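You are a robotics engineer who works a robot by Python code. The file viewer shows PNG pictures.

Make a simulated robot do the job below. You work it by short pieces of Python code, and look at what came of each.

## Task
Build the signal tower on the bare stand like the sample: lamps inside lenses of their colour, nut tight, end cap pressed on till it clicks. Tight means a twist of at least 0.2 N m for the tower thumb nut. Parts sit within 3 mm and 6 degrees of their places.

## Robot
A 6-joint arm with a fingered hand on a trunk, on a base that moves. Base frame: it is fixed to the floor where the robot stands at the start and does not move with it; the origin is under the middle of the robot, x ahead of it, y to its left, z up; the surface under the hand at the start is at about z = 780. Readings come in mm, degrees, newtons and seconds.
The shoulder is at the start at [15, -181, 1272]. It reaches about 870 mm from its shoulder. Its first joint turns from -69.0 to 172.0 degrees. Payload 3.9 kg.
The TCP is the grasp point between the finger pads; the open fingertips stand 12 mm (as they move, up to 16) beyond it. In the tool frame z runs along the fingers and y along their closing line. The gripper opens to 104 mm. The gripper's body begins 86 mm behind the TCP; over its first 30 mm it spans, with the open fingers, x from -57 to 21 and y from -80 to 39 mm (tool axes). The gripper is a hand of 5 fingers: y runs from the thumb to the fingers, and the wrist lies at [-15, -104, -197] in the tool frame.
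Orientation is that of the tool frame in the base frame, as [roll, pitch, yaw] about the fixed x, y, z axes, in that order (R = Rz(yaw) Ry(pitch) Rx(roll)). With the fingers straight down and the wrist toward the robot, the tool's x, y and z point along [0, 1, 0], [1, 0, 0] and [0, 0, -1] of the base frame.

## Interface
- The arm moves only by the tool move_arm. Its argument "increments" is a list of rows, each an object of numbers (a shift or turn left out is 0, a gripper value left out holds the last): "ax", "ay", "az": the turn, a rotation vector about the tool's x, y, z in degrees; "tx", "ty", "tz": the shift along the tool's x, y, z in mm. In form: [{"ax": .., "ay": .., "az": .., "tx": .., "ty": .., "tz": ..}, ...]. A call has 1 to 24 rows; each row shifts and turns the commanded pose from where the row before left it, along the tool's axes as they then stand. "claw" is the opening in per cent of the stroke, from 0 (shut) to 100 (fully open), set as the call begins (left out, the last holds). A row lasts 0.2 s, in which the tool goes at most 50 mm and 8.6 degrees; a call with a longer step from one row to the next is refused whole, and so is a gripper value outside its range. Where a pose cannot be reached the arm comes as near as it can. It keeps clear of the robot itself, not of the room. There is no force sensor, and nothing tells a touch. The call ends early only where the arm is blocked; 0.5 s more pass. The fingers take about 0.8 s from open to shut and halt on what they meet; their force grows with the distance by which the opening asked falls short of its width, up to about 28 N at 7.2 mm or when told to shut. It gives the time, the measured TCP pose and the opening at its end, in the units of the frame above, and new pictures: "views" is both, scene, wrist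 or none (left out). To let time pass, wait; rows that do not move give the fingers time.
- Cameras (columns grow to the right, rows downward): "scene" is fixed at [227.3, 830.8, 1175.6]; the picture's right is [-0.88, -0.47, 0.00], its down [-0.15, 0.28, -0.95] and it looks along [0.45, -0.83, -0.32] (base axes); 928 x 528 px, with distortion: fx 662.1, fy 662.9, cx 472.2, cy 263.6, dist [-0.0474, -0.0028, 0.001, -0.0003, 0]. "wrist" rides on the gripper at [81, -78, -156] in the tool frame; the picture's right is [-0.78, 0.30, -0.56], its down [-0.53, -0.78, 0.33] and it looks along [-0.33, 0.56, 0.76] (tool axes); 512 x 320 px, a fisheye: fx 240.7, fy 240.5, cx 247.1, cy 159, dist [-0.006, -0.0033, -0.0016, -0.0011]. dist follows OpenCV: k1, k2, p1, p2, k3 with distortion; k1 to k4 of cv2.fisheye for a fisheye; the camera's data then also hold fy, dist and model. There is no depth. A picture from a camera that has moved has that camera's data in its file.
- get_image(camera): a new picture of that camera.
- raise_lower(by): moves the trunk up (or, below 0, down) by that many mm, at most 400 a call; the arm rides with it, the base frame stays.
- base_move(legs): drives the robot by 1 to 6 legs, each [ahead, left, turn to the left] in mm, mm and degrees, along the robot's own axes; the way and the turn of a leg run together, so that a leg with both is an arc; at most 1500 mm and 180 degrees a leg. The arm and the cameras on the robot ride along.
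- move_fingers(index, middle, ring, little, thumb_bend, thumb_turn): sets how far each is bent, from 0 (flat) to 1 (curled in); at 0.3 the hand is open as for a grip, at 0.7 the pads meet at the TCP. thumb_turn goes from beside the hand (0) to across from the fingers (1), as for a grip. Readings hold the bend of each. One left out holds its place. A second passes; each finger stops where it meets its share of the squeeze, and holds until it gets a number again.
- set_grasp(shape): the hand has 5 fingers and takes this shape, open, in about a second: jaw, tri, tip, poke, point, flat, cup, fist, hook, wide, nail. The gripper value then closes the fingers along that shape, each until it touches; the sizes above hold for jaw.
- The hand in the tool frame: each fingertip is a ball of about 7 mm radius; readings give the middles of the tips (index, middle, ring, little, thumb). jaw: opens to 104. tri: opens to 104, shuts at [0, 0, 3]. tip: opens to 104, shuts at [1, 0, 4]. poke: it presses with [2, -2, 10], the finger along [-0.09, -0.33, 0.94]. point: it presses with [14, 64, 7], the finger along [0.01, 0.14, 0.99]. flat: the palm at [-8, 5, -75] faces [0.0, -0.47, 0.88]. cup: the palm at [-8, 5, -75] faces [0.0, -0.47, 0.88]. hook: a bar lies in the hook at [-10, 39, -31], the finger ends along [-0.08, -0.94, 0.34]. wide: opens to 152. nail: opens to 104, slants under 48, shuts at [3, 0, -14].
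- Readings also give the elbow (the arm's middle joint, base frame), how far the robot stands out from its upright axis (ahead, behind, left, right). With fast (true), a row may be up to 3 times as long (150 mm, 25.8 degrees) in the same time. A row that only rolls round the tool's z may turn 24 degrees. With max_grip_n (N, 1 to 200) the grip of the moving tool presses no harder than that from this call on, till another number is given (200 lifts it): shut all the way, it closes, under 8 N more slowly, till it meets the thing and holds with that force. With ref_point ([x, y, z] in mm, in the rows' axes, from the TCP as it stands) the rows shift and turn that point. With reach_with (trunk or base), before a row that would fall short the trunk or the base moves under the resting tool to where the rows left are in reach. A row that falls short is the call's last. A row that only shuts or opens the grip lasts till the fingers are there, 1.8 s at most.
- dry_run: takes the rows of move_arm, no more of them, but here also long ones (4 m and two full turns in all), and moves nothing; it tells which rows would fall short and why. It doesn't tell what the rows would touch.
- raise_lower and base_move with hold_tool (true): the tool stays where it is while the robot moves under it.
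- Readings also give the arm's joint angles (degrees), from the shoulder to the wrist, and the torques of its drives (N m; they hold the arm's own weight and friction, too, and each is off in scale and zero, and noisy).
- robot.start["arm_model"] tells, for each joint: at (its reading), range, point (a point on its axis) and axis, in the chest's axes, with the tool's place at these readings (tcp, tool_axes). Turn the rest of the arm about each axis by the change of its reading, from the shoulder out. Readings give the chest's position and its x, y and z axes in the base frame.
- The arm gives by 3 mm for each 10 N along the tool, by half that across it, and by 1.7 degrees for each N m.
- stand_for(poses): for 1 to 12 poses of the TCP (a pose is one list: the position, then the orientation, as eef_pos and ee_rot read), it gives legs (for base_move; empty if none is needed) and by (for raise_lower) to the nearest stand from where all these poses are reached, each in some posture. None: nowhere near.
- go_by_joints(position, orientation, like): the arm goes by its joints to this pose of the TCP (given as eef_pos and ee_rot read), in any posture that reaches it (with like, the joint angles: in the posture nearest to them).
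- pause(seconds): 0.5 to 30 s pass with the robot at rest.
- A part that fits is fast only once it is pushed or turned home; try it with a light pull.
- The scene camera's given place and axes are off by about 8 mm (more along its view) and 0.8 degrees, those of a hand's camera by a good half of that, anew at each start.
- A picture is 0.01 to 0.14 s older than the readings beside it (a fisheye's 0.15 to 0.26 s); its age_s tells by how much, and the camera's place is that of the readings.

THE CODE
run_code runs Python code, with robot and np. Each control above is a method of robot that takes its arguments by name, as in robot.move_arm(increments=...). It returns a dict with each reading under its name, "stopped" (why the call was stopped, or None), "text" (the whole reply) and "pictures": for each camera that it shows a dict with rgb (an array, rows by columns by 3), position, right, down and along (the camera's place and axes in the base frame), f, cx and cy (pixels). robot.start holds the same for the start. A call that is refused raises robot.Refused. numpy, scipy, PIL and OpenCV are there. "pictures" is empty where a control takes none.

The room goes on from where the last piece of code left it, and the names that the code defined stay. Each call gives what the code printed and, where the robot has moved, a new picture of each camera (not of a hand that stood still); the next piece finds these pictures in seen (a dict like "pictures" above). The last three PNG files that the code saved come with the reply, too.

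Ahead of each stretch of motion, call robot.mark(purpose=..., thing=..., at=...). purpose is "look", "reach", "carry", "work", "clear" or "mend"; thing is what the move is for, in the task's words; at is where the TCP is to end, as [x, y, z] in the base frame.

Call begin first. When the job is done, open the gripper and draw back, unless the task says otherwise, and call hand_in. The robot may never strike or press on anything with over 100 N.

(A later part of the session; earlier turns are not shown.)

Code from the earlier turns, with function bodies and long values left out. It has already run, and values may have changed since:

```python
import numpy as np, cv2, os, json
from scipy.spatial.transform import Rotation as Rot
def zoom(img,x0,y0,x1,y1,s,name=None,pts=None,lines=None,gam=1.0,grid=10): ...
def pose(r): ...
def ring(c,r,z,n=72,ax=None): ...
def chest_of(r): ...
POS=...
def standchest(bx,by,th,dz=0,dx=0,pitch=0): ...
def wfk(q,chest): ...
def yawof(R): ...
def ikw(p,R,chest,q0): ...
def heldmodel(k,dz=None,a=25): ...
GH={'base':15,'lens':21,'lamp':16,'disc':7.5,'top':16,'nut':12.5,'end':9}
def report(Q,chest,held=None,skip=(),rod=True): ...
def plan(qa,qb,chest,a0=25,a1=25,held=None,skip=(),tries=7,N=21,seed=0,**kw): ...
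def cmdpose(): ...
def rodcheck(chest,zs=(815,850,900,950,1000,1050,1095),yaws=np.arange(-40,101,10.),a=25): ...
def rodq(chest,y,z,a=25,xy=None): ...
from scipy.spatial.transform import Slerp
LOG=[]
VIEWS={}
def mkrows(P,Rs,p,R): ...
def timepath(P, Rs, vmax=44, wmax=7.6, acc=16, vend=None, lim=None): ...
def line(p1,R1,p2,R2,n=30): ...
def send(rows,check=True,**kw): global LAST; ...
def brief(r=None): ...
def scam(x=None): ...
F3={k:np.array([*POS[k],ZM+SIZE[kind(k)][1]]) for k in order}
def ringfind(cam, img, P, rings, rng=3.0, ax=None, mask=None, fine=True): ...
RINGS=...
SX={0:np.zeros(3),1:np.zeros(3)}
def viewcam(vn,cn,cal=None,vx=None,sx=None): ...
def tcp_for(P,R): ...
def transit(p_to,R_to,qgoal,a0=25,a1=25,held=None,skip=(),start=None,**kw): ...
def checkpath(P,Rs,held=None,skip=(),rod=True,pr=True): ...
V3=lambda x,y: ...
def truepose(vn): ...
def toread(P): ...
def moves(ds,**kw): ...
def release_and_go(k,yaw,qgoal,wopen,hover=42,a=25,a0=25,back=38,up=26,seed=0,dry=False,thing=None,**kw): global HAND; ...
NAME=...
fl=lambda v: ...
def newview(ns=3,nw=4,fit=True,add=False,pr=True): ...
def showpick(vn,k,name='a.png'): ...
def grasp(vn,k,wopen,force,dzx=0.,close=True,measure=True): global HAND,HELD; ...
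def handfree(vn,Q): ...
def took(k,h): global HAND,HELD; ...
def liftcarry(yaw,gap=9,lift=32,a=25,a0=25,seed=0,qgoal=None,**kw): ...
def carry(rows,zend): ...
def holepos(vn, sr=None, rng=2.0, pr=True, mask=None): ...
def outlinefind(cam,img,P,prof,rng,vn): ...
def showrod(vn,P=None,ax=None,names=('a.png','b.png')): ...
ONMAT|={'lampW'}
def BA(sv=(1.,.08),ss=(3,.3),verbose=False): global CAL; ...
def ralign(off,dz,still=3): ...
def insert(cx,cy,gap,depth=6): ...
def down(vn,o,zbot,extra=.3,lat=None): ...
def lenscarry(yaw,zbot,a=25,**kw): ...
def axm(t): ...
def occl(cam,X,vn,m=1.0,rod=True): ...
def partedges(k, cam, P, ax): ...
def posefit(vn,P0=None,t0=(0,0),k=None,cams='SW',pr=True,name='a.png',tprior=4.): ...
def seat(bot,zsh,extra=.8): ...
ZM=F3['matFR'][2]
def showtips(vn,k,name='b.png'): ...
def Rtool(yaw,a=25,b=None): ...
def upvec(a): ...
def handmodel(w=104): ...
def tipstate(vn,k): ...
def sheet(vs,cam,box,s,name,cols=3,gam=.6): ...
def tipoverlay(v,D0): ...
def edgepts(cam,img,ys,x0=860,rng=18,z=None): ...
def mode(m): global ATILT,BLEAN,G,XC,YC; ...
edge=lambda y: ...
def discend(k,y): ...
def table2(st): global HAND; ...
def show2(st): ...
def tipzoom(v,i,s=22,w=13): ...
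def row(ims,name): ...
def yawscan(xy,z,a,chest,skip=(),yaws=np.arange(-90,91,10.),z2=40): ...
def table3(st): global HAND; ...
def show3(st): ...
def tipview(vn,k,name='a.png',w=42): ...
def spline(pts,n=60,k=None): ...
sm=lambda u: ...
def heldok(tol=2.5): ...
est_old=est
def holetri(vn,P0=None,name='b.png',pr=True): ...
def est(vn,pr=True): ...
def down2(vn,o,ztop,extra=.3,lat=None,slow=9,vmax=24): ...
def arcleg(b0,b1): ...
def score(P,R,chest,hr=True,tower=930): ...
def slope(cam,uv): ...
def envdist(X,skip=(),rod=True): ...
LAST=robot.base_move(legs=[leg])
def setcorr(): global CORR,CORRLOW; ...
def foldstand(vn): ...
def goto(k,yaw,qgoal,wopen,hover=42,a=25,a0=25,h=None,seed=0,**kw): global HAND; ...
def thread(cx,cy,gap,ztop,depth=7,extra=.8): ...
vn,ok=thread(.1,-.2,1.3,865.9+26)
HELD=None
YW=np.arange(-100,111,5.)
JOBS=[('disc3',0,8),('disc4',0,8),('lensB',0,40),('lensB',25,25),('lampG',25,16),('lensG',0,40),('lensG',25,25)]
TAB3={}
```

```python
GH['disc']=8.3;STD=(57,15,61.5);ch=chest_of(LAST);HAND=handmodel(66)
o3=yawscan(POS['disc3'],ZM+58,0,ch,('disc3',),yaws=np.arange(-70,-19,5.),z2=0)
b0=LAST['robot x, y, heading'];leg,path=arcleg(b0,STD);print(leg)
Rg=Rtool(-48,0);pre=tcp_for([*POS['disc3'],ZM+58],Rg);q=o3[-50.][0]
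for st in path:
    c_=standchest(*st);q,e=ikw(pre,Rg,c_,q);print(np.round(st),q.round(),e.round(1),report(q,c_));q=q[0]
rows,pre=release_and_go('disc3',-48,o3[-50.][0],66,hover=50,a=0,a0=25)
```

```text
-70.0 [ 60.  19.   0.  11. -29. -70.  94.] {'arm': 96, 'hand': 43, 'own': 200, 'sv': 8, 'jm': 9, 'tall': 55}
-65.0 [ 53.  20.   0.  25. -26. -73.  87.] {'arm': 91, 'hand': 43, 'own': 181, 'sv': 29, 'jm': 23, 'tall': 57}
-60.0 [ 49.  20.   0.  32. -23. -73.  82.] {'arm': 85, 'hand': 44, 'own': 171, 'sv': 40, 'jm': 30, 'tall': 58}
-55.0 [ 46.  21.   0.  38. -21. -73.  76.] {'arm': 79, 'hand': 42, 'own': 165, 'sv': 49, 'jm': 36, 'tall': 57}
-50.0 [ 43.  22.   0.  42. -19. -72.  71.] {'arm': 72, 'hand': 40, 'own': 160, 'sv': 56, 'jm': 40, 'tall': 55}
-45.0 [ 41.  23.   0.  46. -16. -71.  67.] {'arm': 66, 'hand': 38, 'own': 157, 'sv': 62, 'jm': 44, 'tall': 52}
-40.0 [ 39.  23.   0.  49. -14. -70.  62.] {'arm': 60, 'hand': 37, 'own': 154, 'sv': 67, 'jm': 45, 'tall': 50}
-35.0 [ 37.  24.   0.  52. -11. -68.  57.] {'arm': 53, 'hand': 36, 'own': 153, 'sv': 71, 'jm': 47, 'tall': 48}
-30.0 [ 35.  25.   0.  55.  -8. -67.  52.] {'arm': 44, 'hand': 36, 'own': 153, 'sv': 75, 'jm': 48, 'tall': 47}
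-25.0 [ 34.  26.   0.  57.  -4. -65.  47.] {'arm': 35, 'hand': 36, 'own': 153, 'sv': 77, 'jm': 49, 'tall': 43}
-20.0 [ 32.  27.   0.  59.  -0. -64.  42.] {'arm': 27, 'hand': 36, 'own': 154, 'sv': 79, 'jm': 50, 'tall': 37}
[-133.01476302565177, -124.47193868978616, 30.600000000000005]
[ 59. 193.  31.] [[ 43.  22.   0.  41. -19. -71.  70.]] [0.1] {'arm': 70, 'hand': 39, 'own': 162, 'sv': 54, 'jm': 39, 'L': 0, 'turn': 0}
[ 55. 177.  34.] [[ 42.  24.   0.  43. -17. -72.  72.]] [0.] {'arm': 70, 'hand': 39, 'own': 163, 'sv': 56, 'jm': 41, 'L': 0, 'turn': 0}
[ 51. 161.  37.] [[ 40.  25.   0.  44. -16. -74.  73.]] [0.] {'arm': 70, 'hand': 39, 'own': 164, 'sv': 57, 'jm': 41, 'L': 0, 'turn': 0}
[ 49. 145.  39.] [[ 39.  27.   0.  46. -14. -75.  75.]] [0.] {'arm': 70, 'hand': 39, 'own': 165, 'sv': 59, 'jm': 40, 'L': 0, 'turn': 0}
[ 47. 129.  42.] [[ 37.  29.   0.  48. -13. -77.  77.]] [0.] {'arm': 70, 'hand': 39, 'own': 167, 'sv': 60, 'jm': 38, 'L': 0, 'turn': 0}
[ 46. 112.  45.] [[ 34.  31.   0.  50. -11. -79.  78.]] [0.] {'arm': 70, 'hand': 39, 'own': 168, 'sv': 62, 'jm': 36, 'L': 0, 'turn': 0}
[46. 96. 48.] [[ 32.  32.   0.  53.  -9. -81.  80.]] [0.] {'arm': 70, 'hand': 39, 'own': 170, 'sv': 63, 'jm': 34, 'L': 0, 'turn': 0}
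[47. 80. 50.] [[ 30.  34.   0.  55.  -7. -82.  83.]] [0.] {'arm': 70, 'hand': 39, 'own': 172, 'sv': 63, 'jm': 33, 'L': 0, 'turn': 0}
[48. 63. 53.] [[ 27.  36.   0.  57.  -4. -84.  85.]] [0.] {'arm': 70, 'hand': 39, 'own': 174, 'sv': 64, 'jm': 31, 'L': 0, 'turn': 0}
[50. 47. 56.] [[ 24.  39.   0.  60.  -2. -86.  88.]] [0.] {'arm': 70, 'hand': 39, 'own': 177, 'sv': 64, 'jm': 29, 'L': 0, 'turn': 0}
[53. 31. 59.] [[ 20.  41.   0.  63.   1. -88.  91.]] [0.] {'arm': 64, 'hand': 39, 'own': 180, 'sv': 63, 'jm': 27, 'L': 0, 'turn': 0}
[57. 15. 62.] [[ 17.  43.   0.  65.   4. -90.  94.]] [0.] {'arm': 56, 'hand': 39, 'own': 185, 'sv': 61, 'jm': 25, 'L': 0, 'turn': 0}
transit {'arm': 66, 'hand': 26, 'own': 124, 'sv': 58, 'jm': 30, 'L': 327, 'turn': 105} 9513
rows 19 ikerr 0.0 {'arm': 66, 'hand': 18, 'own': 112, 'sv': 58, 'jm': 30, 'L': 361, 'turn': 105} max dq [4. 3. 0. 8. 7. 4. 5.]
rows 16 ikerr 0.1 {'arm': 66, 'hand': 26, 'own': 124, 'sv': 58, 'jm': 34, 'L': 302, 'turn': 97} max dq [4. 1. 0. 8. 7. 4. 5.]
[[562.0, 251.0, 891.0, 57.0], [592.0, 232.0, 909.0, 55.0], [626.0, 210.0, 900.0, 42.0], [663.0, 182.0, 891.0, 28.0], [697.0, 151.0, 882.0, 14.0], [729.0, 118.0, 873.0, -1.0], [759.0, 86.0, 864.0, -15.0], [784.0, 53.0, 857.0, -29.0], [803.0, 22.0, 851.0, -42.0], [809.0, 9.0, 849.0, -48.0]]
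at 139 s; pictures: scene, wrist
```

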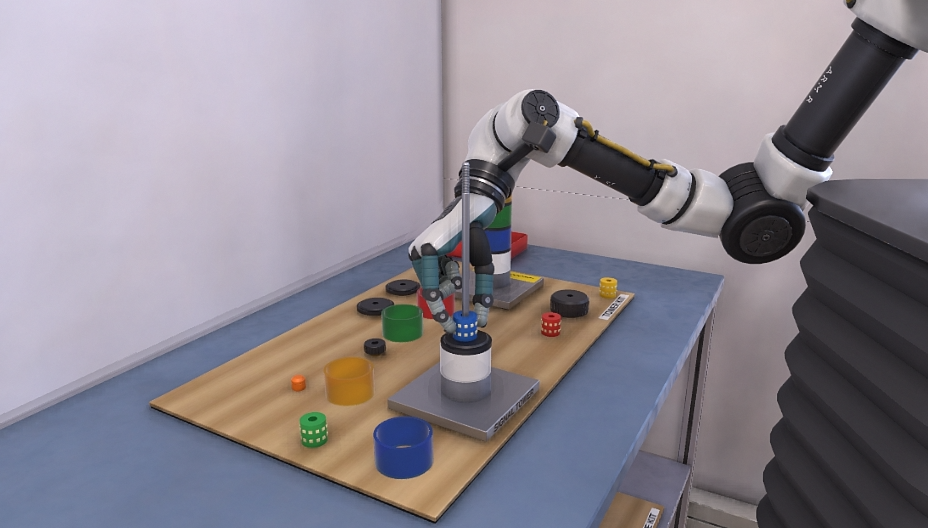

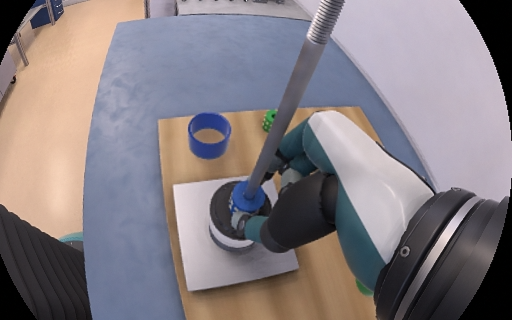

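```python
rowsD,preD=rows,pre
chD=standchest(*STD);HAND=handmodel(52)
oB0=yawscan(POS['lensB'],ZM+45,0,chD,('lensB',),yaws=np.arange(-70,31,10.));HAND=handmodel(70);oB25=yawscan(POS['lensB'],ZM+25,25,chD,('lensB',),yaws=np.arange(-90,-39,5.));rodcheck(chD,zs=(885,950,1020,1090),yaws=np.arange(0,101,10.))
def testplan(qa,qb,chest,a0,a1,held,**kw):
    Q,c,rep=plan(qa,qb,chest,a0,a1,held,(),**kw);tp,tR,_,_=wfk(Q,chest);print(rep,round(c),np.c_[tp,yawof(tR)][::3].round().tolist())
HAND=handmodel(52);qa=ikw(tcp_for([*POS['disc3'],ZM+50],Rtool(-52,0)),Rtool(-52,0),chD,q)[0][0];qb=ikw(tcp_for([*POS['lensB'],ZM+55],Rtool(-40,0)),Rtool(-40,0),chD,oB0[-40.][0])[0][0]
testplan(qa,qb,chD,0,0,heldmodel('disc3',8,0))
```

```text
-60.0 [ 63.  -7.   0.   7. -31. -94. 133.] {'arm': 149, 'hand': 38, 'own': 136, 'sv': 3, 'jm': 5, 'tall': 44}
-50.0 [ 52.  -7.   0.  29. -37. -98. 119.] {'arm': 143, 'hand': 38, 'own': 112, 'sv': 40, 'jm': 10, 'tall': 39}
-40.0 [ 46.  -8.   0.  40. -41. -96. 107.] {'arm': 136, 'hand': 36, 'own': 92, 'sv': 58, 'jm': 13, 'tall': 36}
-30.0 [ 41.  -8.   0.  48. -43. -93.  97.] {'arm': 128, 'hand': 37, 'own': 73, 'sv': 71, 'jm': 15, 'tall': 37}
-20.0 [ 37.  -8.   0.  55. -43. -88.  86.] {'arm': 118, 'hand': 38, 'own': 58, 'sv': 82, 'jm': 15, 'tall': 40}
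-10.0 [ 33.  -8.   0.  61. -42. -84.  76.] {'arm': 108, 'hand': 38, 'own': 45, 'sv': 91, 'jm': 15, 'tall': 46}
0.0 [ 30.  -7.   0.  67. -40. -80.  66.] {'arm': 97, 'hand': 38, 'own': 35, 'sv': 97, 'jm': 15, 'tall': 53}
10.0 [ 28.  -6.   0.  72. -36. -76.  55.] {'arm': 85, 'hand': 38, 'own': 27, 'sv': 100, 'jm': 16, 'tall': 57}
20.0 [ 25.  -5.   0.  76. -30. -73.  44.] {'arm': 72, 'hand': 38, 'own': 23, 'sv': 100, 'jm': 17, 'tall': 58}
30.0 [ 24.  -3.   0.  80. -23. -71.  33.] {'arm': 58, 'hand': 38, 'own': 23, 'sv': 100, 'jm': 19, 'tall': 54}
-75.0 [ 49. -10.   0.  23. -45. -94. 160.] {'arm': 122, 'hand': 16, 'own': 88, 'sv': 32, 'jm': 12, 'tall': 41}
-70.0 [ 44. -11.   0.  32. -48. -94. 153.] {'arm': 120, 'hand': 17, 'own': 73, 'sv': 46, 'jm': 12, 'tall': 41}
-65.0 [ 41. -11.   0.  38. -50. -92. 147.] {'arm': 118, 'hand': 18, 'own': 60, 'sv': 57, 'jm': 12, 'tall': 39}
-60.0 [ 37. -11.   0.  44. -52. -90. 141.] {'arm': 117, 'hand': 18, 'own': 49, 'sv': 66, 'jm': 11, 'tall': 36}
-55.0 [ 34. -11.   0.  49. -53. -88. 136.] {'arm': 116, 'hand': 18, 'own': 38, 'sv': 74, 'jm': 11, 'tall': 33}
-50.0 [ 32. -11.   0.  54. -53. -85. 131.] {'arm': 116, 'hand': 18, 'own': 28, 'sv': 80, 'jm': 11, 'tall': 27}
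-45.0 [ 29. -11.   0.  58. -53. -82. 125.] {'arm': 116, 'hand': 18, 'own': 19, 'sv': 85, 'jm': 12, 'tall': 21}
-40.0 [ 27. -10.   0.  61. -52. -79. 120.] {'arm': 116, 'hand': 16, 'own': 11, 'sv': 89, 'jm': 12, 'tall': 16}
rod 10.0 [ -3.  16.   0. 117.  -4. -74.  67.] [  22.   25.    0.  133.    9. -113.   66.] {'arm': 66, 'hand': 11, 'own': 55, 'sv': 36, 'jm': 2, 'L': 205, 'turn': 0}
rod 20.0 [ -4.  23.   0. 118.   7. -70.  61.] [  16.   40.    0.  135.   28. -103.   73.] {'arm': 66, 'hand': 11, 'own': 94, 'sv': 28, 'jm': 9, 'L': 205, 'turn': 0}
rod 30.0 [ -6.  30.   0. 117.  19. -65.  55.] [  9.  59.   0. 135.  44. -84.  77.] {'arm': 66, 'hand': 11, 'own': 122, 'sv': 18, 'jm': 9, 'L': 205, 'turn': 0}
rod 60.0 [ -2.  44.   0. 110.  56. -59.  22.] [  4.  82.   0. 124.  79. -54.  46.] {'arm': 66, 'hand': 11, 'own': 175, 'sv': 8, 'jm': 20, 'L': 205, 'turn': 0}
rod 70.0 [  2.  45.   0. 106.  66. -63.   9.] [ 14.  71.   0. 119.  86. -67.  29.] {'arm': 66, 'hand': 11, 'own': 179, 'sv': 28, 'jm': 25, 'L': 205, 'turn': 0}
rod 80.0 [  8.  44.   0. 100.  73. -70.  -4.] [ 21.  63.   0. 113.  90. -79.  16.] {'arm': 64, 'hand': 11, 'own': 179, 'sv': 41, 'jm': 31, 'L': 205, 'turn': 0}
rod 90.0 [ 13.  41.   0.  94.  77. -79. -16.] [ 28.  56.   0. 107.  92. -90.   6.] {'arm': 60, 'hand': 11, 'own': 175, 'sv': 52, 'jm': 25, 'L': 205, 'turn': 0}
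rod 100.0 [ 20.  39.   0.  87.  78. -88. -26.] [  34.   51.    0.  100.   93. -100.   -3.] {'arm': 58, 'hand': 11, 'own': 171, 'sv': 62, 'jm': 15, 'L': 205, 'turn': 0}
{'arm': 37, 'hand': 12, 'own': 92, 'sv': 28, 'jm': 15, 'L': 565, 'turn': 22} 10036 [[810.0, 10.0, 844.0, -52.0], [814.0, 87.0, 888.0, -55.0], [808.0, 161.0, 931.0, -57.0], [784.0, 229.0, 959.0, -57.0], [738.0, 289.0, 953.0, -54.0], [676.0, 335.0, 919.0, -50.0], [603.0, 368.0, 877.0, -44.0]]
at 139 s; pictures: none, as the robot has not moved
```

```python
qa=ikw(tcp_for([*POS['lensB'],ZM+65],Rtool(-62,25)),Rtool(-62,25),chD,oB25[-60.][0])[0][0]
ONMAT.discard('lensB')
for y in (85,):
    testplan(qa,rodq(chD,y,1095),chD,25,25,heldmodel('lensB',25,25))
rodcheck(chD,zs=(885,950,1020,1090),yaws=np.arange(-70,11,10.))
ONMAT.add('lensB')
```

```text
{'arm': 60, 'hand': 9, 'own': 29, 'sv': 47, 'jm': 11, 'L': 335, 'turn': 147} 18825 [[550.0, 383.0, 859.0, -62.0], [566.0, 387.0, 911.0, -40.0], [577.0, 384.0, 963.0, -18.0], [583.0, 375.0, 1010.0, 4.0], [582.0, 357.0, 1053.0, 27.0], [574.0, 331.0, 1091.0, 49.0], [561.0, 292.0, 1111.0, 71.0]]
rod -30.0 [  7.  -3.   0. 104. -41. -87.  93.] [  32.   -3.    0.  117.  -46. -115.   68.] {'arm': 66, 'hand': 10, 'own': -35, 'sv': 84, 'jm': 0, 'L': 205, 'turn': 0}
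rod 10.0 [ -3.  16.   0. 117.  -4. -74.  67.] [  22.   25.    0.  133.    9. -113.   66.] {'arm': 66, 'hand': 10, 'own': 55, 'sv': 36, 'jm': 2, 'L': 205, 'turn': 0}
at 139 s; pictures: none, as the robot has not moved
```

```python
def let_go(prev,k,rows,pre,wopen,wnext,hover=42):
    t=robot.dry_run(increments=rows[:24])['text'];assert t.startswith('every row'),t
    robot.mark(purpose='clear',thing=NAME[prev],at=fl(pose(LAST)[0]))
    send([{}],check=False,claw=wopen/1.04,max_grip_n=9)
    robot.mark(purpose='reach',thing=NAME[k],at=fl(pre-[0,0,hover]))
    send(rows,check=False,**({} if abs(wnext-wopen)<3 else {'claw':wnext/1.04}))
let_go('lampB','disc3',rowsD,preD,46,66,50);brief()
LAST=robot.base_move(legs=[leg],hold_tool=True);LOG.append({k:v for k,v in LAST.items() if k!='pictures'});print(LAST['stopped'],LAST['robot x, y, heading']);brief()
STAND_NOW=3;SX[3]=SX[2].copy()
vn=newview(4,4);print(cmdpose()[0],yawof(cmdpose()[1]))
```

```text
t 145.8 p [808.6   7.8 850.4] yaw -47.8 up [ 0.  0. -1.] w 67.9 tips [0.1, 39.8, 3.4] [0.4, -41.4, 3.1] q [40.8, 22.5, 0.0, 45.9, -17.2, -72.4, 69.2] tq [15.85, 7.6, -1.09, 6.51, -1.18, 0.14, 0.05]
None [55.9, 17.2, 61.8]
t 150.8 p [813.1  13.4 851.4] yaw -47.2 up [ 0.   -0.01 -1.  ] w 67.9 tips [0.1, 39.8, 3.4] [0.4, -41.4, 3.1] q [13.1, 45.1, 0.0, 69.6, 7.1, -90.5, 95.5] tq [8.68, 15.12, -0.7, 5.3, -1.21, -0.03, 0.11]
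v61 VX [-0.12 -0.16  0.02 -0.    0.    0.01] disc2(-0.1,-0.1) disc3(0.0,0.1)
[813.04  13.38 849.74] -47.18478512769127
at 151 s; pictures: scene, wrist
```

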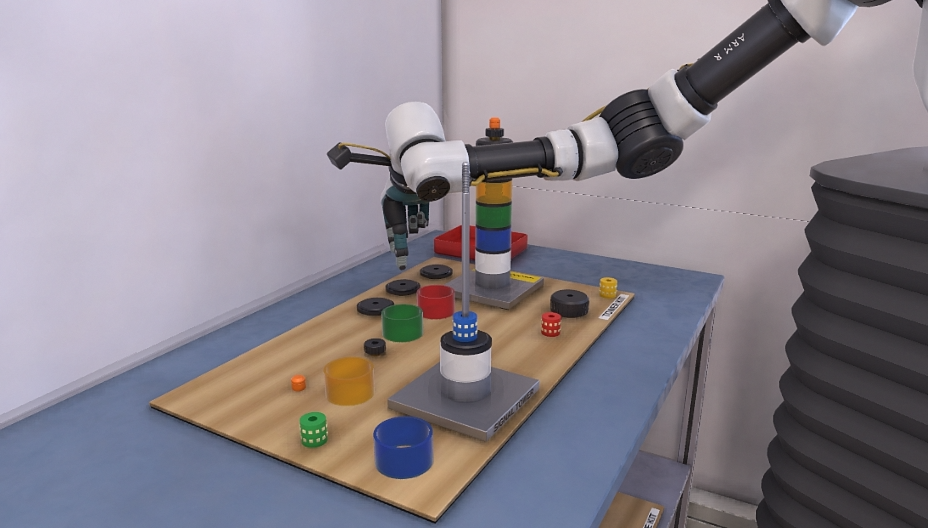

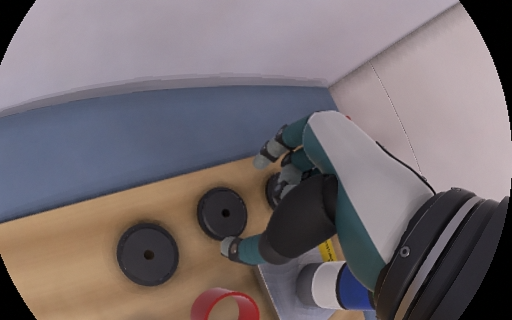

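```python
foldstand(vn)
def discdown(vn,k,yaw,zc=795.8,lean=-.4):
    pt,Rt0=truepose(vn);c=viewcam(vn,'W');uv,sc=ringfind(c,VIEWS[vn]['W']['fl'],F3[k],RINGS['disc'],3,mask=lambda Q:handfree(vn,Q));P=c.atz(uv,F3[k][2]);print('seen-fit',P-F3[k])
    pc,Rc=cmdpose();Rt=Rtool(yaw,0,lean);want=tcp_for([*P[:2],0],Rt);d=np.array([*(want-pt)[:2],zc-pc[2]]);print('down',d)
    t=np.linspace(0,1,120);w=sm(t/.55);Pp=pc+np.outer(w,[d[0],d[1],0])+np.outer(t,[0,0,d[2]]);Rs=Slerp([0,1],Rot.from_matrix([Rc,Rt]))(w).as_matrix()
    Pp,Rs=timepath(Pp,Rs,vmax=18,acc=8,lim=np.where(Pp[:,2]<zc+5,3.,99.));checkpath(Pp,Rs,skip=(k,));tq=LAST['joint torques']
    send(mkrows(Pp,Rs,pc,Rc)+[{}]*2);brief();print('torque change',np.array(LAST['joint torques'])-tq)
    ONMAT.discard(k);vn=newview(4,4);ONMAT.add(k);tipview(vn,k);p,R=truepose(vn);c=viewcam(vn,'W');uv,sc=ringfind(c,VIEWS[vn]['W']['fl'],F3[k],RINGS['disc'],4);print('disc in tool',R.T@(c.atz(uv,F3[k][2])-p));return vn
vn=discdown(vn,'disc3',-49)
```

```text
v61 VX [-0.02 -0.18  0.01 -0.    0.    0.01] disc2(-0.0,-0.0) disc3(0.0,0.1)
v61 VX [ 0.01 -0.03  0.03 -0.   -0.    0.01] disc2(-0.0,-0.1) disc3(0.0,0.1)
SX [-0.06  1.33 -0.15] [-1.09  0.11  0.  ]
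seen-fit [-0.06 -0.03  0.  ]
down [ -5.04  -5.31 -53.94]
rows 6 ikerr 0.0 {'arm': 54, 'hand': -3, 'own': 171, 'sv': 61, 'jm': 26, 'L': 47, 'turn': 2} max dq [1. 2. 0. 3. 2. 2. 1.]
t 152.6 p [807.7   9.4 798.9] yaw -48.8 up [ 0.  0. -1.] w 67.9 tips [0.1, 39.8, 3.4] [0.4, -41.4, 3.1] q [14.5, 40.3, 0.0, 60.8, 2.0, -83.7, 97.3] tq [6.89, 11.82, -0.84, 4.03, -0.48, -0.21, 0.07]
torque change [-1.79 -3.3  -0.14 -1.27  0.73 -0.18 -0.04]
v62 VX [ 0.96  0.81 -0.19  0.02 -0.02  0.  ] disc2(0.1,0.0)
tips h [9. 9.] G h 8.6 true-cmd [0.04 0.11 3.77] up [ 0.  0. -1.]
disc in tool [ 0.52 -0.58  0.03]
at 153 s; pictures: scene, wrist, a.png
```

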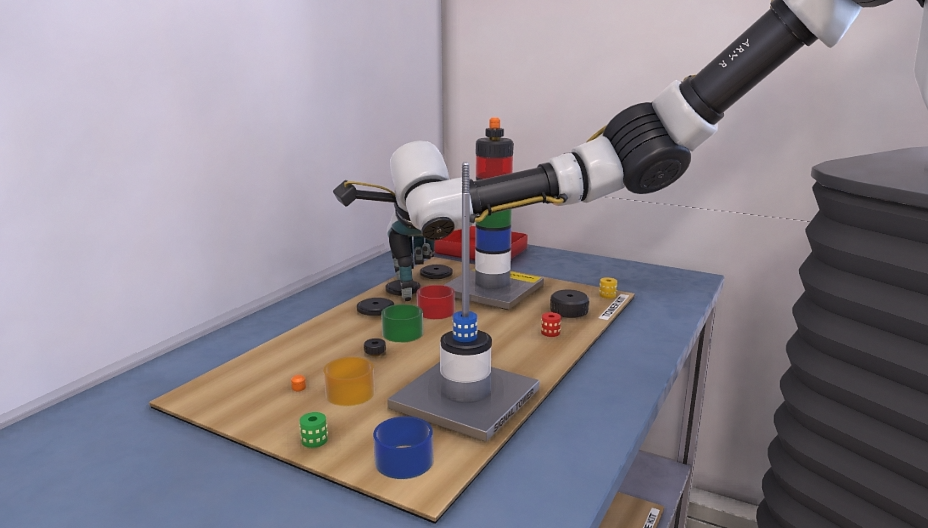

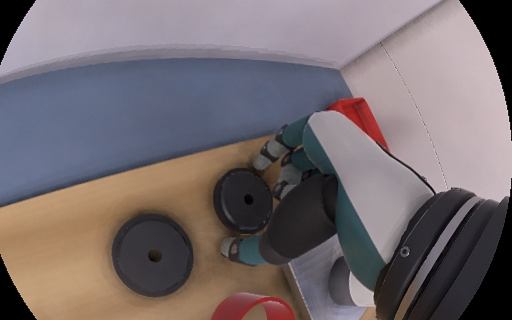

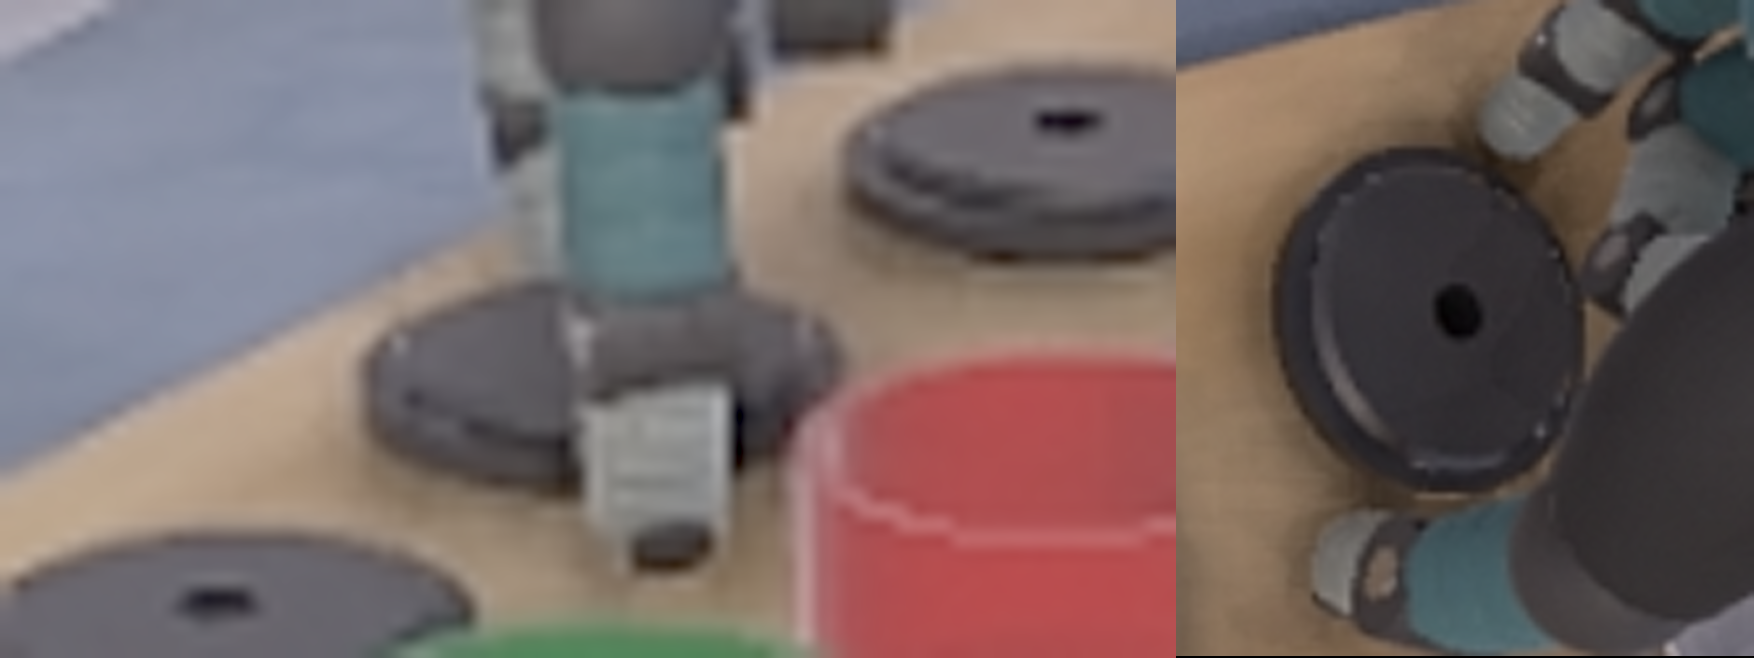

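```python
def discgrab(k,dest):
    global HELD,HAND
    send([{}]*7,check=False,claw=0,max_grip_n=5);brief();ONMAT.discard(k);vn=newview(2,4);HAND=handmodel(52)
    c=viewcam(vn,'W');p,R=truepose(vn);uv0,sc=ringfind(c,VIEWS[vn]['W']['fl'],F3[k],RINGS['disc'],5);D=c.atz(uv0,F3[k][2]);HELD={'k':k,'top':R.T@(D-p),'h':11.5,'uv':uv0};print(HELD)
    if LAST['grip_width']>53.5: print('NOT CLOSED');return vn
    robot.mark(purpose='carry',thing='spacer disc',at=fl([*POS[dest],ZM+41]))
    moves([[0,0,5],[0,0,8],[0,0,8],[0,0,8]]);brief();vn=newview(4,4);tipview(vn,k);heldok();return vn
vn=discgrab('disc3','lensB')
```

```text
t 154.6 p [808.3   6.9 799.3] yaw -48.8 up [ 0.    0.01 -1.  ] w 51.7 tips [-1.2, 29.0, 4.4] [0.4, -41.4, 3.1] q [14.5, 40.2, 0.0, 60.7, 1.3, -83.7, 97.5] tq [7.76, 9.59, -0.85, 4.23, -0.11, -0.12, -0.05]
v63 VX [-0.69  1.38 -0.09  0.02  0.02 -0.01] disc2(0.0,-0.1)
{'k': 'disc3', 'top': array([ 0.87, -5.29,  0.07]), 'h': 11.5, 'uv': array([246.12, 203.74])}
t 155.8 p [808.9   8.  825. ] yaw -48.8 up [-0.  0. -1.] w 48.3 tips [-0.4, 25.3, 4.2] [0.3, -39.8, 3.7] q [13.0, 42.9, 0.0, 66.3, 4.7, -88.2, 97.2] tq [9.45, 14.59, -0.6, 4.7, -1.23, -0.15, 0.03]
v64 VX [ 0.77  2.56 -0.22  0.03 -0.02  0.  ] disc2(0.1,0.0)
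tips h [33.4 33.6] G h 33.8 true-cmd [ 0.98  0.26 -0.44] up [-0.    0.01 -1.  ]
in hand [-1.4   2.25] 10.082264184701094 48.3
at 156 s; pictures: scene, wrist, a.png
```

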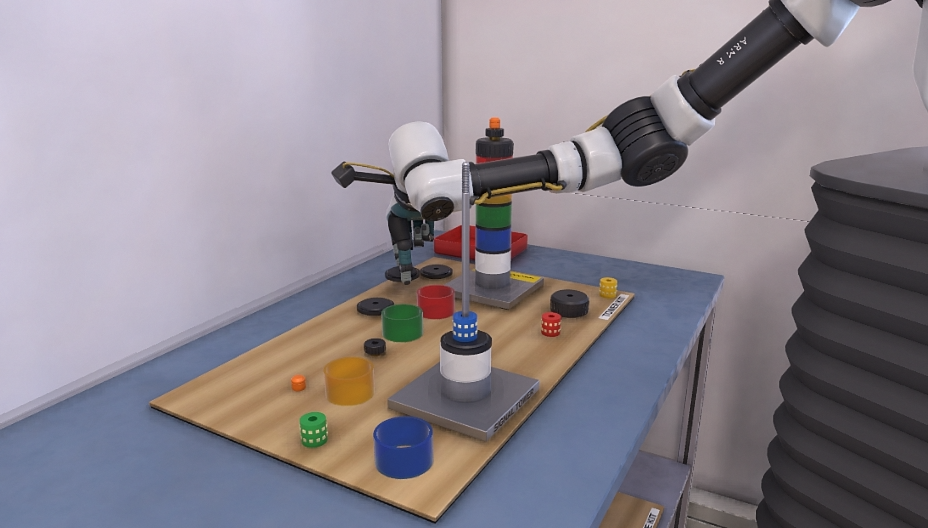

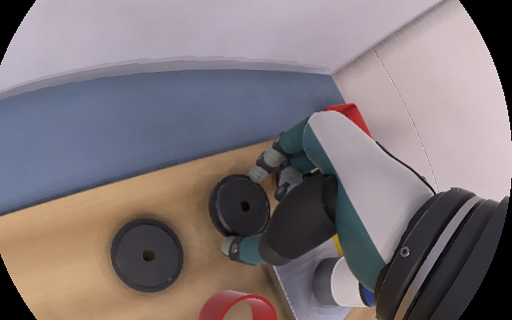

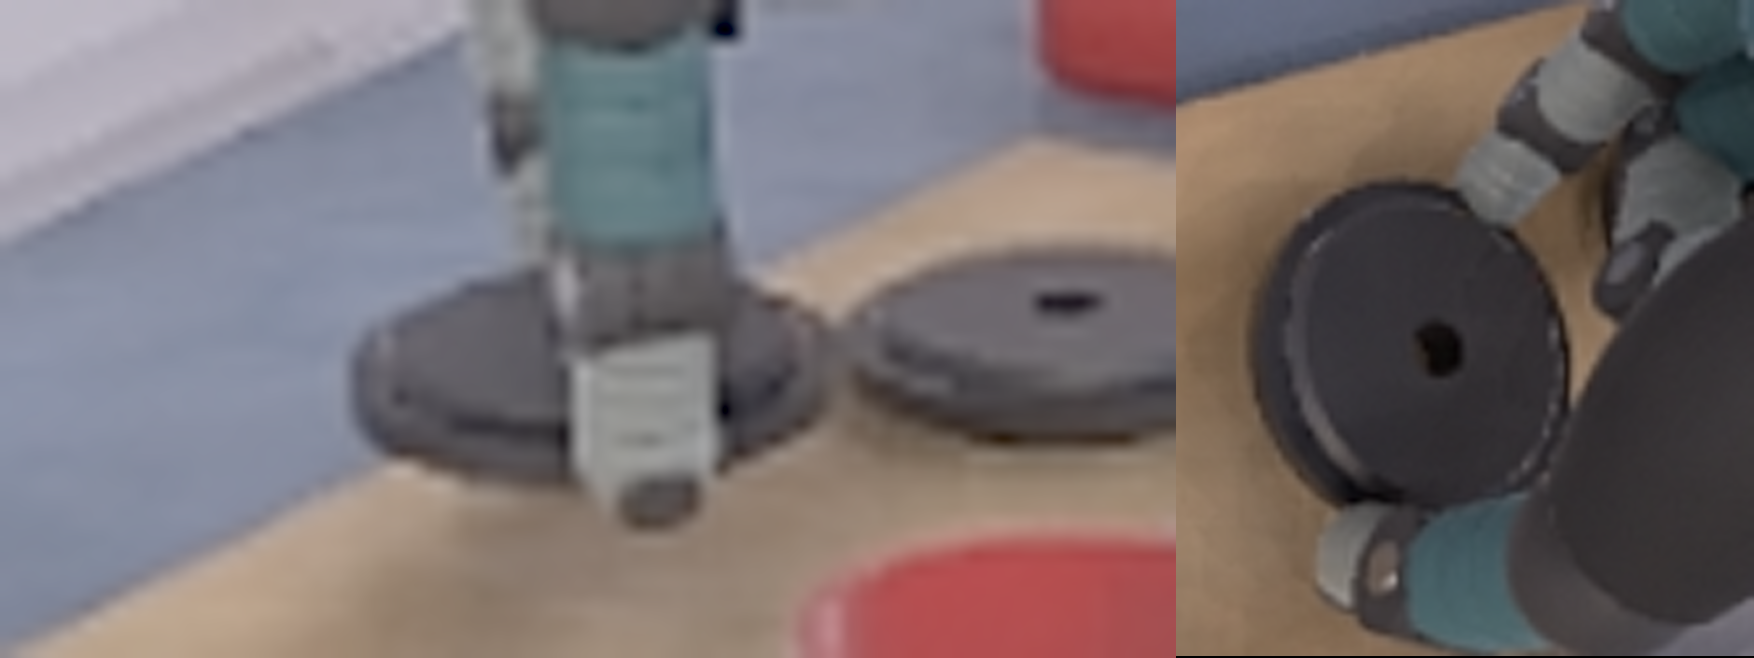

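```python
c=viewcam(vn,'W');p,R=truepose(vn);uvA,_=ringfind(c,VIEWS[vn]['W']['fl'],p+R@HELD['top'],RINGS['disc'],5)
LAST=robot.pause(seconds=.6);brief();vn=newview(6,6);tipview(vn,'disc3')
c=viewcam(vn,'W');p,R=truepose(vn);uvB,_=ringfind(c,VIEWS[vn]['W']['fl'],p+R@HELD['top'],RINGS['disc'],5);print(uvA,uvB)
for dz in (-1,0,1,2):print(dz,R.T@(c.atz(uvB,p[2]-dz)-p))
s=scam();D=c.atz(uvB,p[2]);u=s.proj(D);zoom(VIEWS[vn]['S']['fl'],u[0]-30,u[1]-20,u[0]+30,u[1]+22,16,'b.png',gam=.6,lines=[s.proj(ring(D,r,z)) for r,z in((28,-3.7),(28,-7.8),(23,0))])
```

```text
t 156.4 p [809.    8.  824.9] yaw -48.8 up [-0.  0. -1.] w 48.3 tips [-0.4, 25.3, 4.2] [0.3, -39.8, 3.7] q [13.0, 42.9, 0.0, 66.2, 4.7, -88.2, 97.2] tq [9.51, 14.04, -0.81, 4.95, -1.32, -0.11, 0.06]
v65 VX [ 0.61  1.26 -0.18  0.03 -0.02  0.  ] disc2(0.1,0.0)
tips h [33.3 33.4] G h 33.6 true-cmd [ 0.34 -0.94 -0.78] up [-0.    0.01 -1.  ]
[244.67 205.99] [244.72 205.99]
-1 [ 1.96 -8.16 -1.05]
0 [ 1.45 -7.68 -0.04]
1 [ 0.94 -7.2   0.96]
2 [ 0.42 -6.72  1.96]
at 156 s; pictures: scene, wrist, a.png, b.png
```

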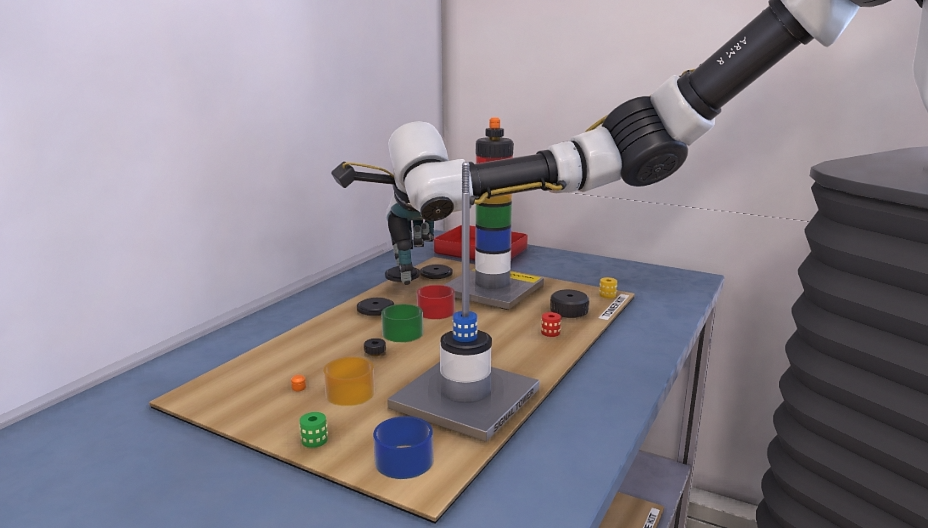

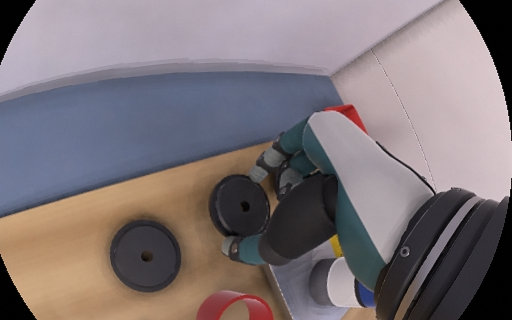

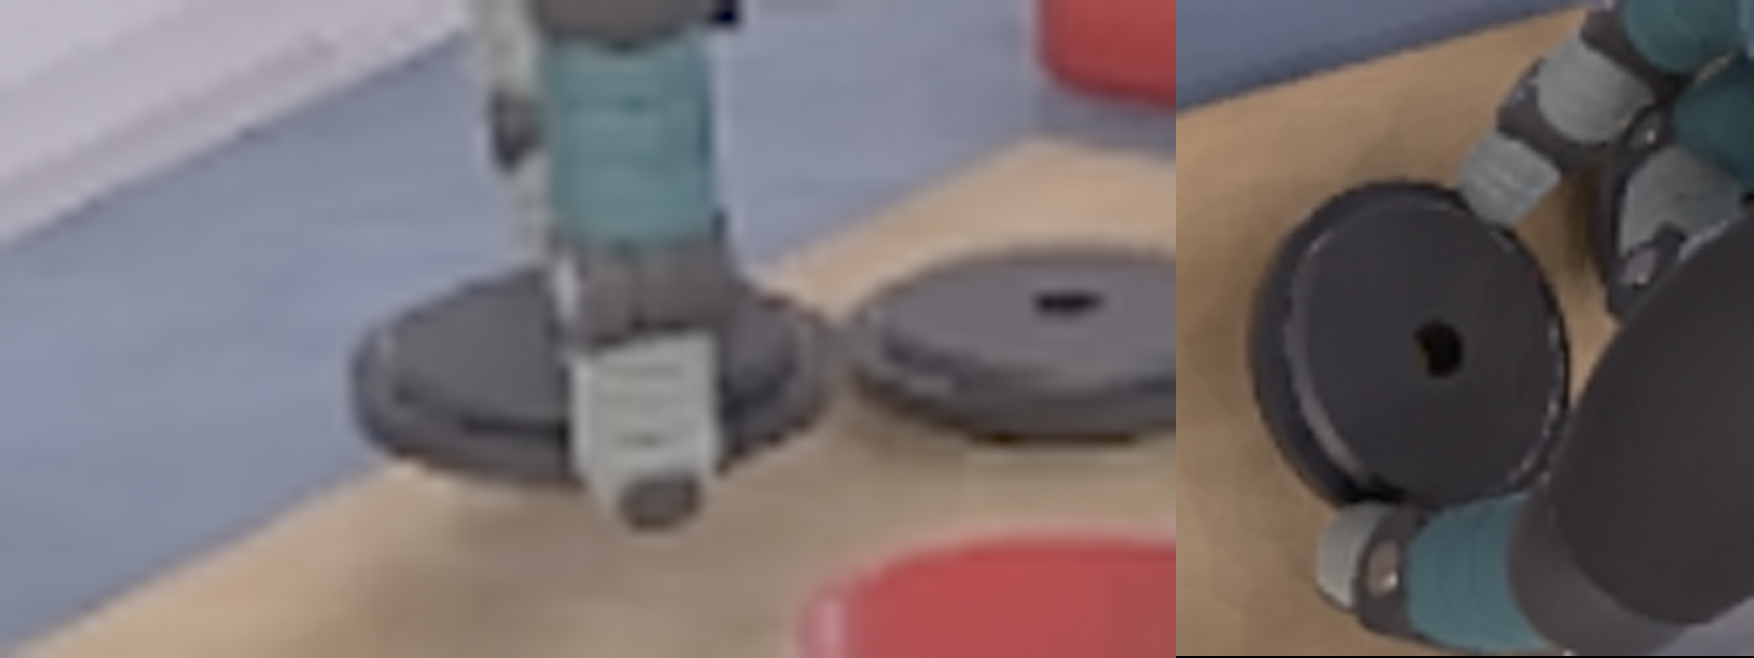

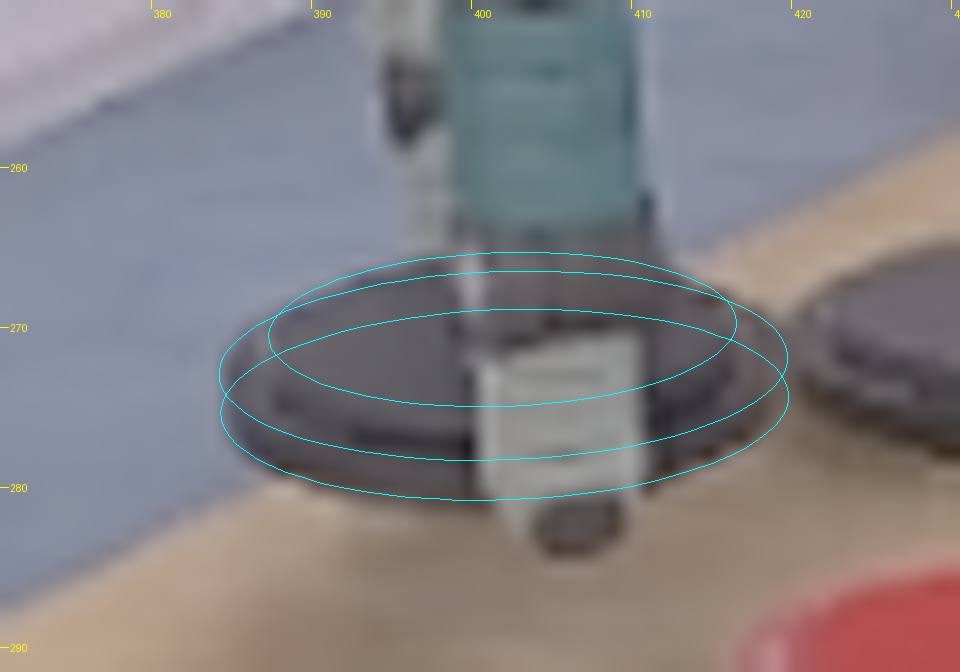

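```python
HELD['top']=np.array([1.3,-7.5,.3]);HELD['uv']=uvB
def tolens(k,yaw,qseed,gap=4.5,**kw):
    ch=chest_of(LAST);pc,Rc=cmdpose();Rg=Rtool(yaw,0,-.4);tgt=toread(F3[k]+[0,0,gap+HELD['h']])-Rg@HELD['top'];hm=heldmodel(HELD['k'],8,0)+[0,HELD['top'][1],0,0]
    P1,R1=line(pc,Rc,pc+[0,0,14],Rc,8);P2,R2=transit(tgt+[0,0,16],Rg,qseed,0,0,held=hm,start=(P1[-1],Rc),**kw);P3,R3=line(P2[-1],Rg,tgt,Rg,8)
    Pd=np.vstack([P1,P2[1:],P3[1:]]);Rd=np.concatenate([R1,R2[1:],R3[1:]]);lim=np.r_[np.full(len(P1)+len(P2)-1,99.),np.full(len(P3)-1,12.)]
    P,Rs=timepath(Pd,Rd,vmax=42,acc=9,lim=lim);checkpath(P,Rs,hm);checkpath(P[2:-3],Rs[2:-3],hm);print(np.c_[P,yawof(Rs)][::2].round().tolist());return mkrows(P,Rs,pc,Rc)+[{}]*3
rows=tolens('lensB',-42,oB0[-40.][0]);print(len(rows),robot.dry_run(increments=rows[:24])['text'][:200])
```

```text
transit {'arm': 37, 'hand': 18, 'own': 84, 'sv': 28, 'jm': 13, 'L': 569, 'turn': 23} 10529
rows 19 ikerr 0.2 {'arm': 36, 'hand': 2, 'own': 84, 'sv': 29, 'jm': 13, 'L': 586, 'turn': 23} max dq [8. 4. 0. 8. 6. 2. 3.]
rows 14 ikerr 0.2 {'arm': 36, 'hand': 30, 'own': 98, 'sv': 29, 'jm': 13, 'L': 506, 'turn': 20} max dq [8. 4. 0. 8. 6. 2. 3.]
[[808.0, 8.0, 834.0, -49.0], [812.0, 40.0, 857.0, -51.0], [816.0, 104.0, 894.0, -54.0], [811.0, 174.0, 933.0, -56.0], [783.0, 246.0, 960.0, -57.0], [730.0, 304.0, 947.0, -55.0], [667.0, 342.0, 913.0, -50.0], [602.0, 367.0, 877.0, -46.0], [559.0, 378.0, 855.0, -42.0], [555.0, 379.0, 837.0, -42.0]]
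22 every row is in reach
fingertips at the last pose, as now bent (base frame): [[574.0, 362.0, 833.0], [547.0, 376.0, 893.0], [534.0, 364.0, 900.0], [526.0, 357.0, 905.0], [525.0, 406.0, 833.0]]
at 156 s; pictures: scene, wrist
```

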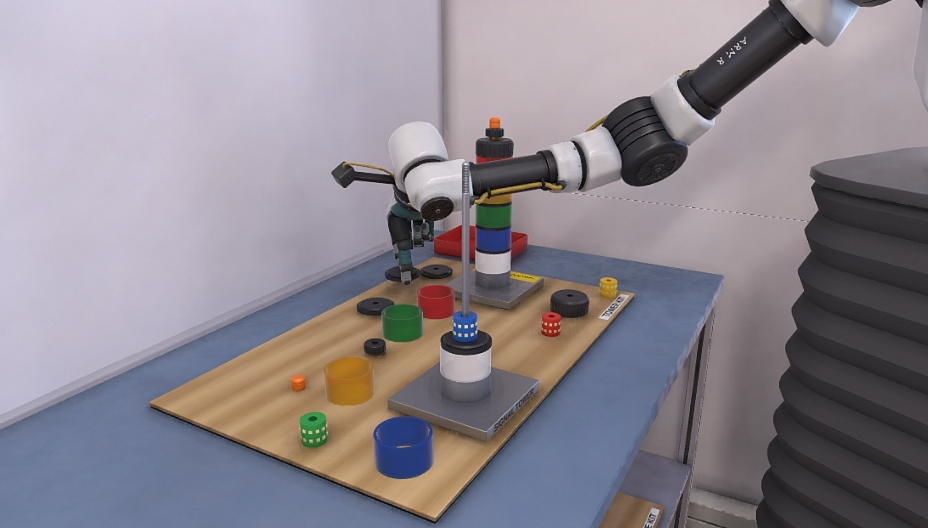

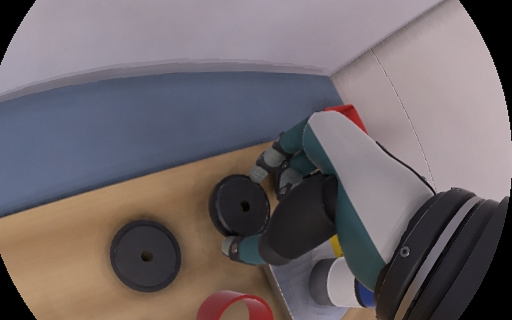

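```python
rows=tolens('lensB',-42,oB0[-40.][0],ma=52);t=robot.dry_run(increments=rows[:24])['text'];assert t.startswith('every row'),t
send(rows,check=False);brief();vn=newview(6,6);heldok()
def overlens(vn,k):
    p,R=truepose(vn);w=viewcam(vn,'W');s=scam();P0=p+R@HELD['top'];uw,_=ringfind(w,VIEWS[vn]['W']['fl'],P0,[(4.5,0,0)],2.5);D=w.atz(uw,P0[2])
    print('disc-lens',(D-F3[k]).round(1),'gap %.1f'%(D[2]-HELD['h']-F3[k][2]),'true-cmd',p-cmdpose()[0])
    u=s.proj(F3[k]);L=lambda c:[c.proj(ring(D,4.5,0)),c.proj(ring(D,28,-7.8)),(c.proj(ring(F3[k],28,0)),(255,0,255)),(c.proj(ring(F3[k],28,-33)),(255,0,255))]
    a=zoom(VIEWS[vn]['S']['fl'],u[0]-48,u[1]-40,u[0]+48,u[1]+50,9,lines=L(s),gam=.7);b=zoom(VIEWS[vn]['W']['fl'],180,150,300,270,6.75,lines=L(w),gam=.7);row([a,b],'a.png');return D
D=overlens(vn,'lensB')
```

```text
transit {'arm': 50, 'hand': 18, 'own': 84, 'sv': 28, 'jm': 12, 'L': 599, 'turn': 24} 11753
rows 20 ikerr 0.2 {'arm': 49, 'hand': 2, 'own': 84, 'sv': 28, 'jm': 12, 'L': 617, 'turn': 24} max dq [8. 4. 0. 7. 6. 2. 3.]
rows 15 ikerr 0.2 {'arm': 49, 'hand': 31, 'own': 98, 'sv': 28, 'jm': 12, 'L': 538, 'turn': 21} max dq [8. 4. 0. 7. 6. 2. 3.]
[[808.0, 8.0, 834.0, -49.0], [813.0, 37.0, 859.0, -51.0], [820.0, 96.0, 900.0, -54.0], [818.0, 162.0, 946.0, -56.0], [797.0, 230.0, 980.0, -57.0], [749.0, 294.0, 978.0, -56.0], [691.0, 337.0, 944.0, -52.0], [628.0, 362.0, 901.0, -48.0], [575.0, 375.0, 866.0, -44.0], [555.0, 379.0, 845.0, -42.0]]
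t 161.1 p [552.8 380.  838.2] yaw -41.9 up [-0.    0.01 -1.  ] w 47.7 tips [0.0, 25.0, 3.5] [0.3, -39.8, 3.7] q [42.5, -7.6, 0.0, 45.5, -41.2, -99.3, 106.9] tq [17.96, -0.78, -1.17, 6.12, -1.24, -0.19, 0.1]
v66 VX [-0.54  0.57  0.51  0.12 -0.22 -0.02] lensY(0.2,0.1) lensG(-0.4,-0.2) disc2(-0.1,0.3) lampG(0.0,-0.0) lensR(-0.0,0.2) disc4(-0.1,0.2) nut(0.0,0.3) top(2.3,-2.3) lampY(0.3,-1.5) matFL(-0.5,-0.1)
in hand [0.03 0.11] 7.182729167812045 47.7
disc-lens [-1.6  1.8 17.4] gap 5.9 true-cmd [-0.43  0.52  1.19]
at 161 s; pictures: scene, wrist, a.png
```

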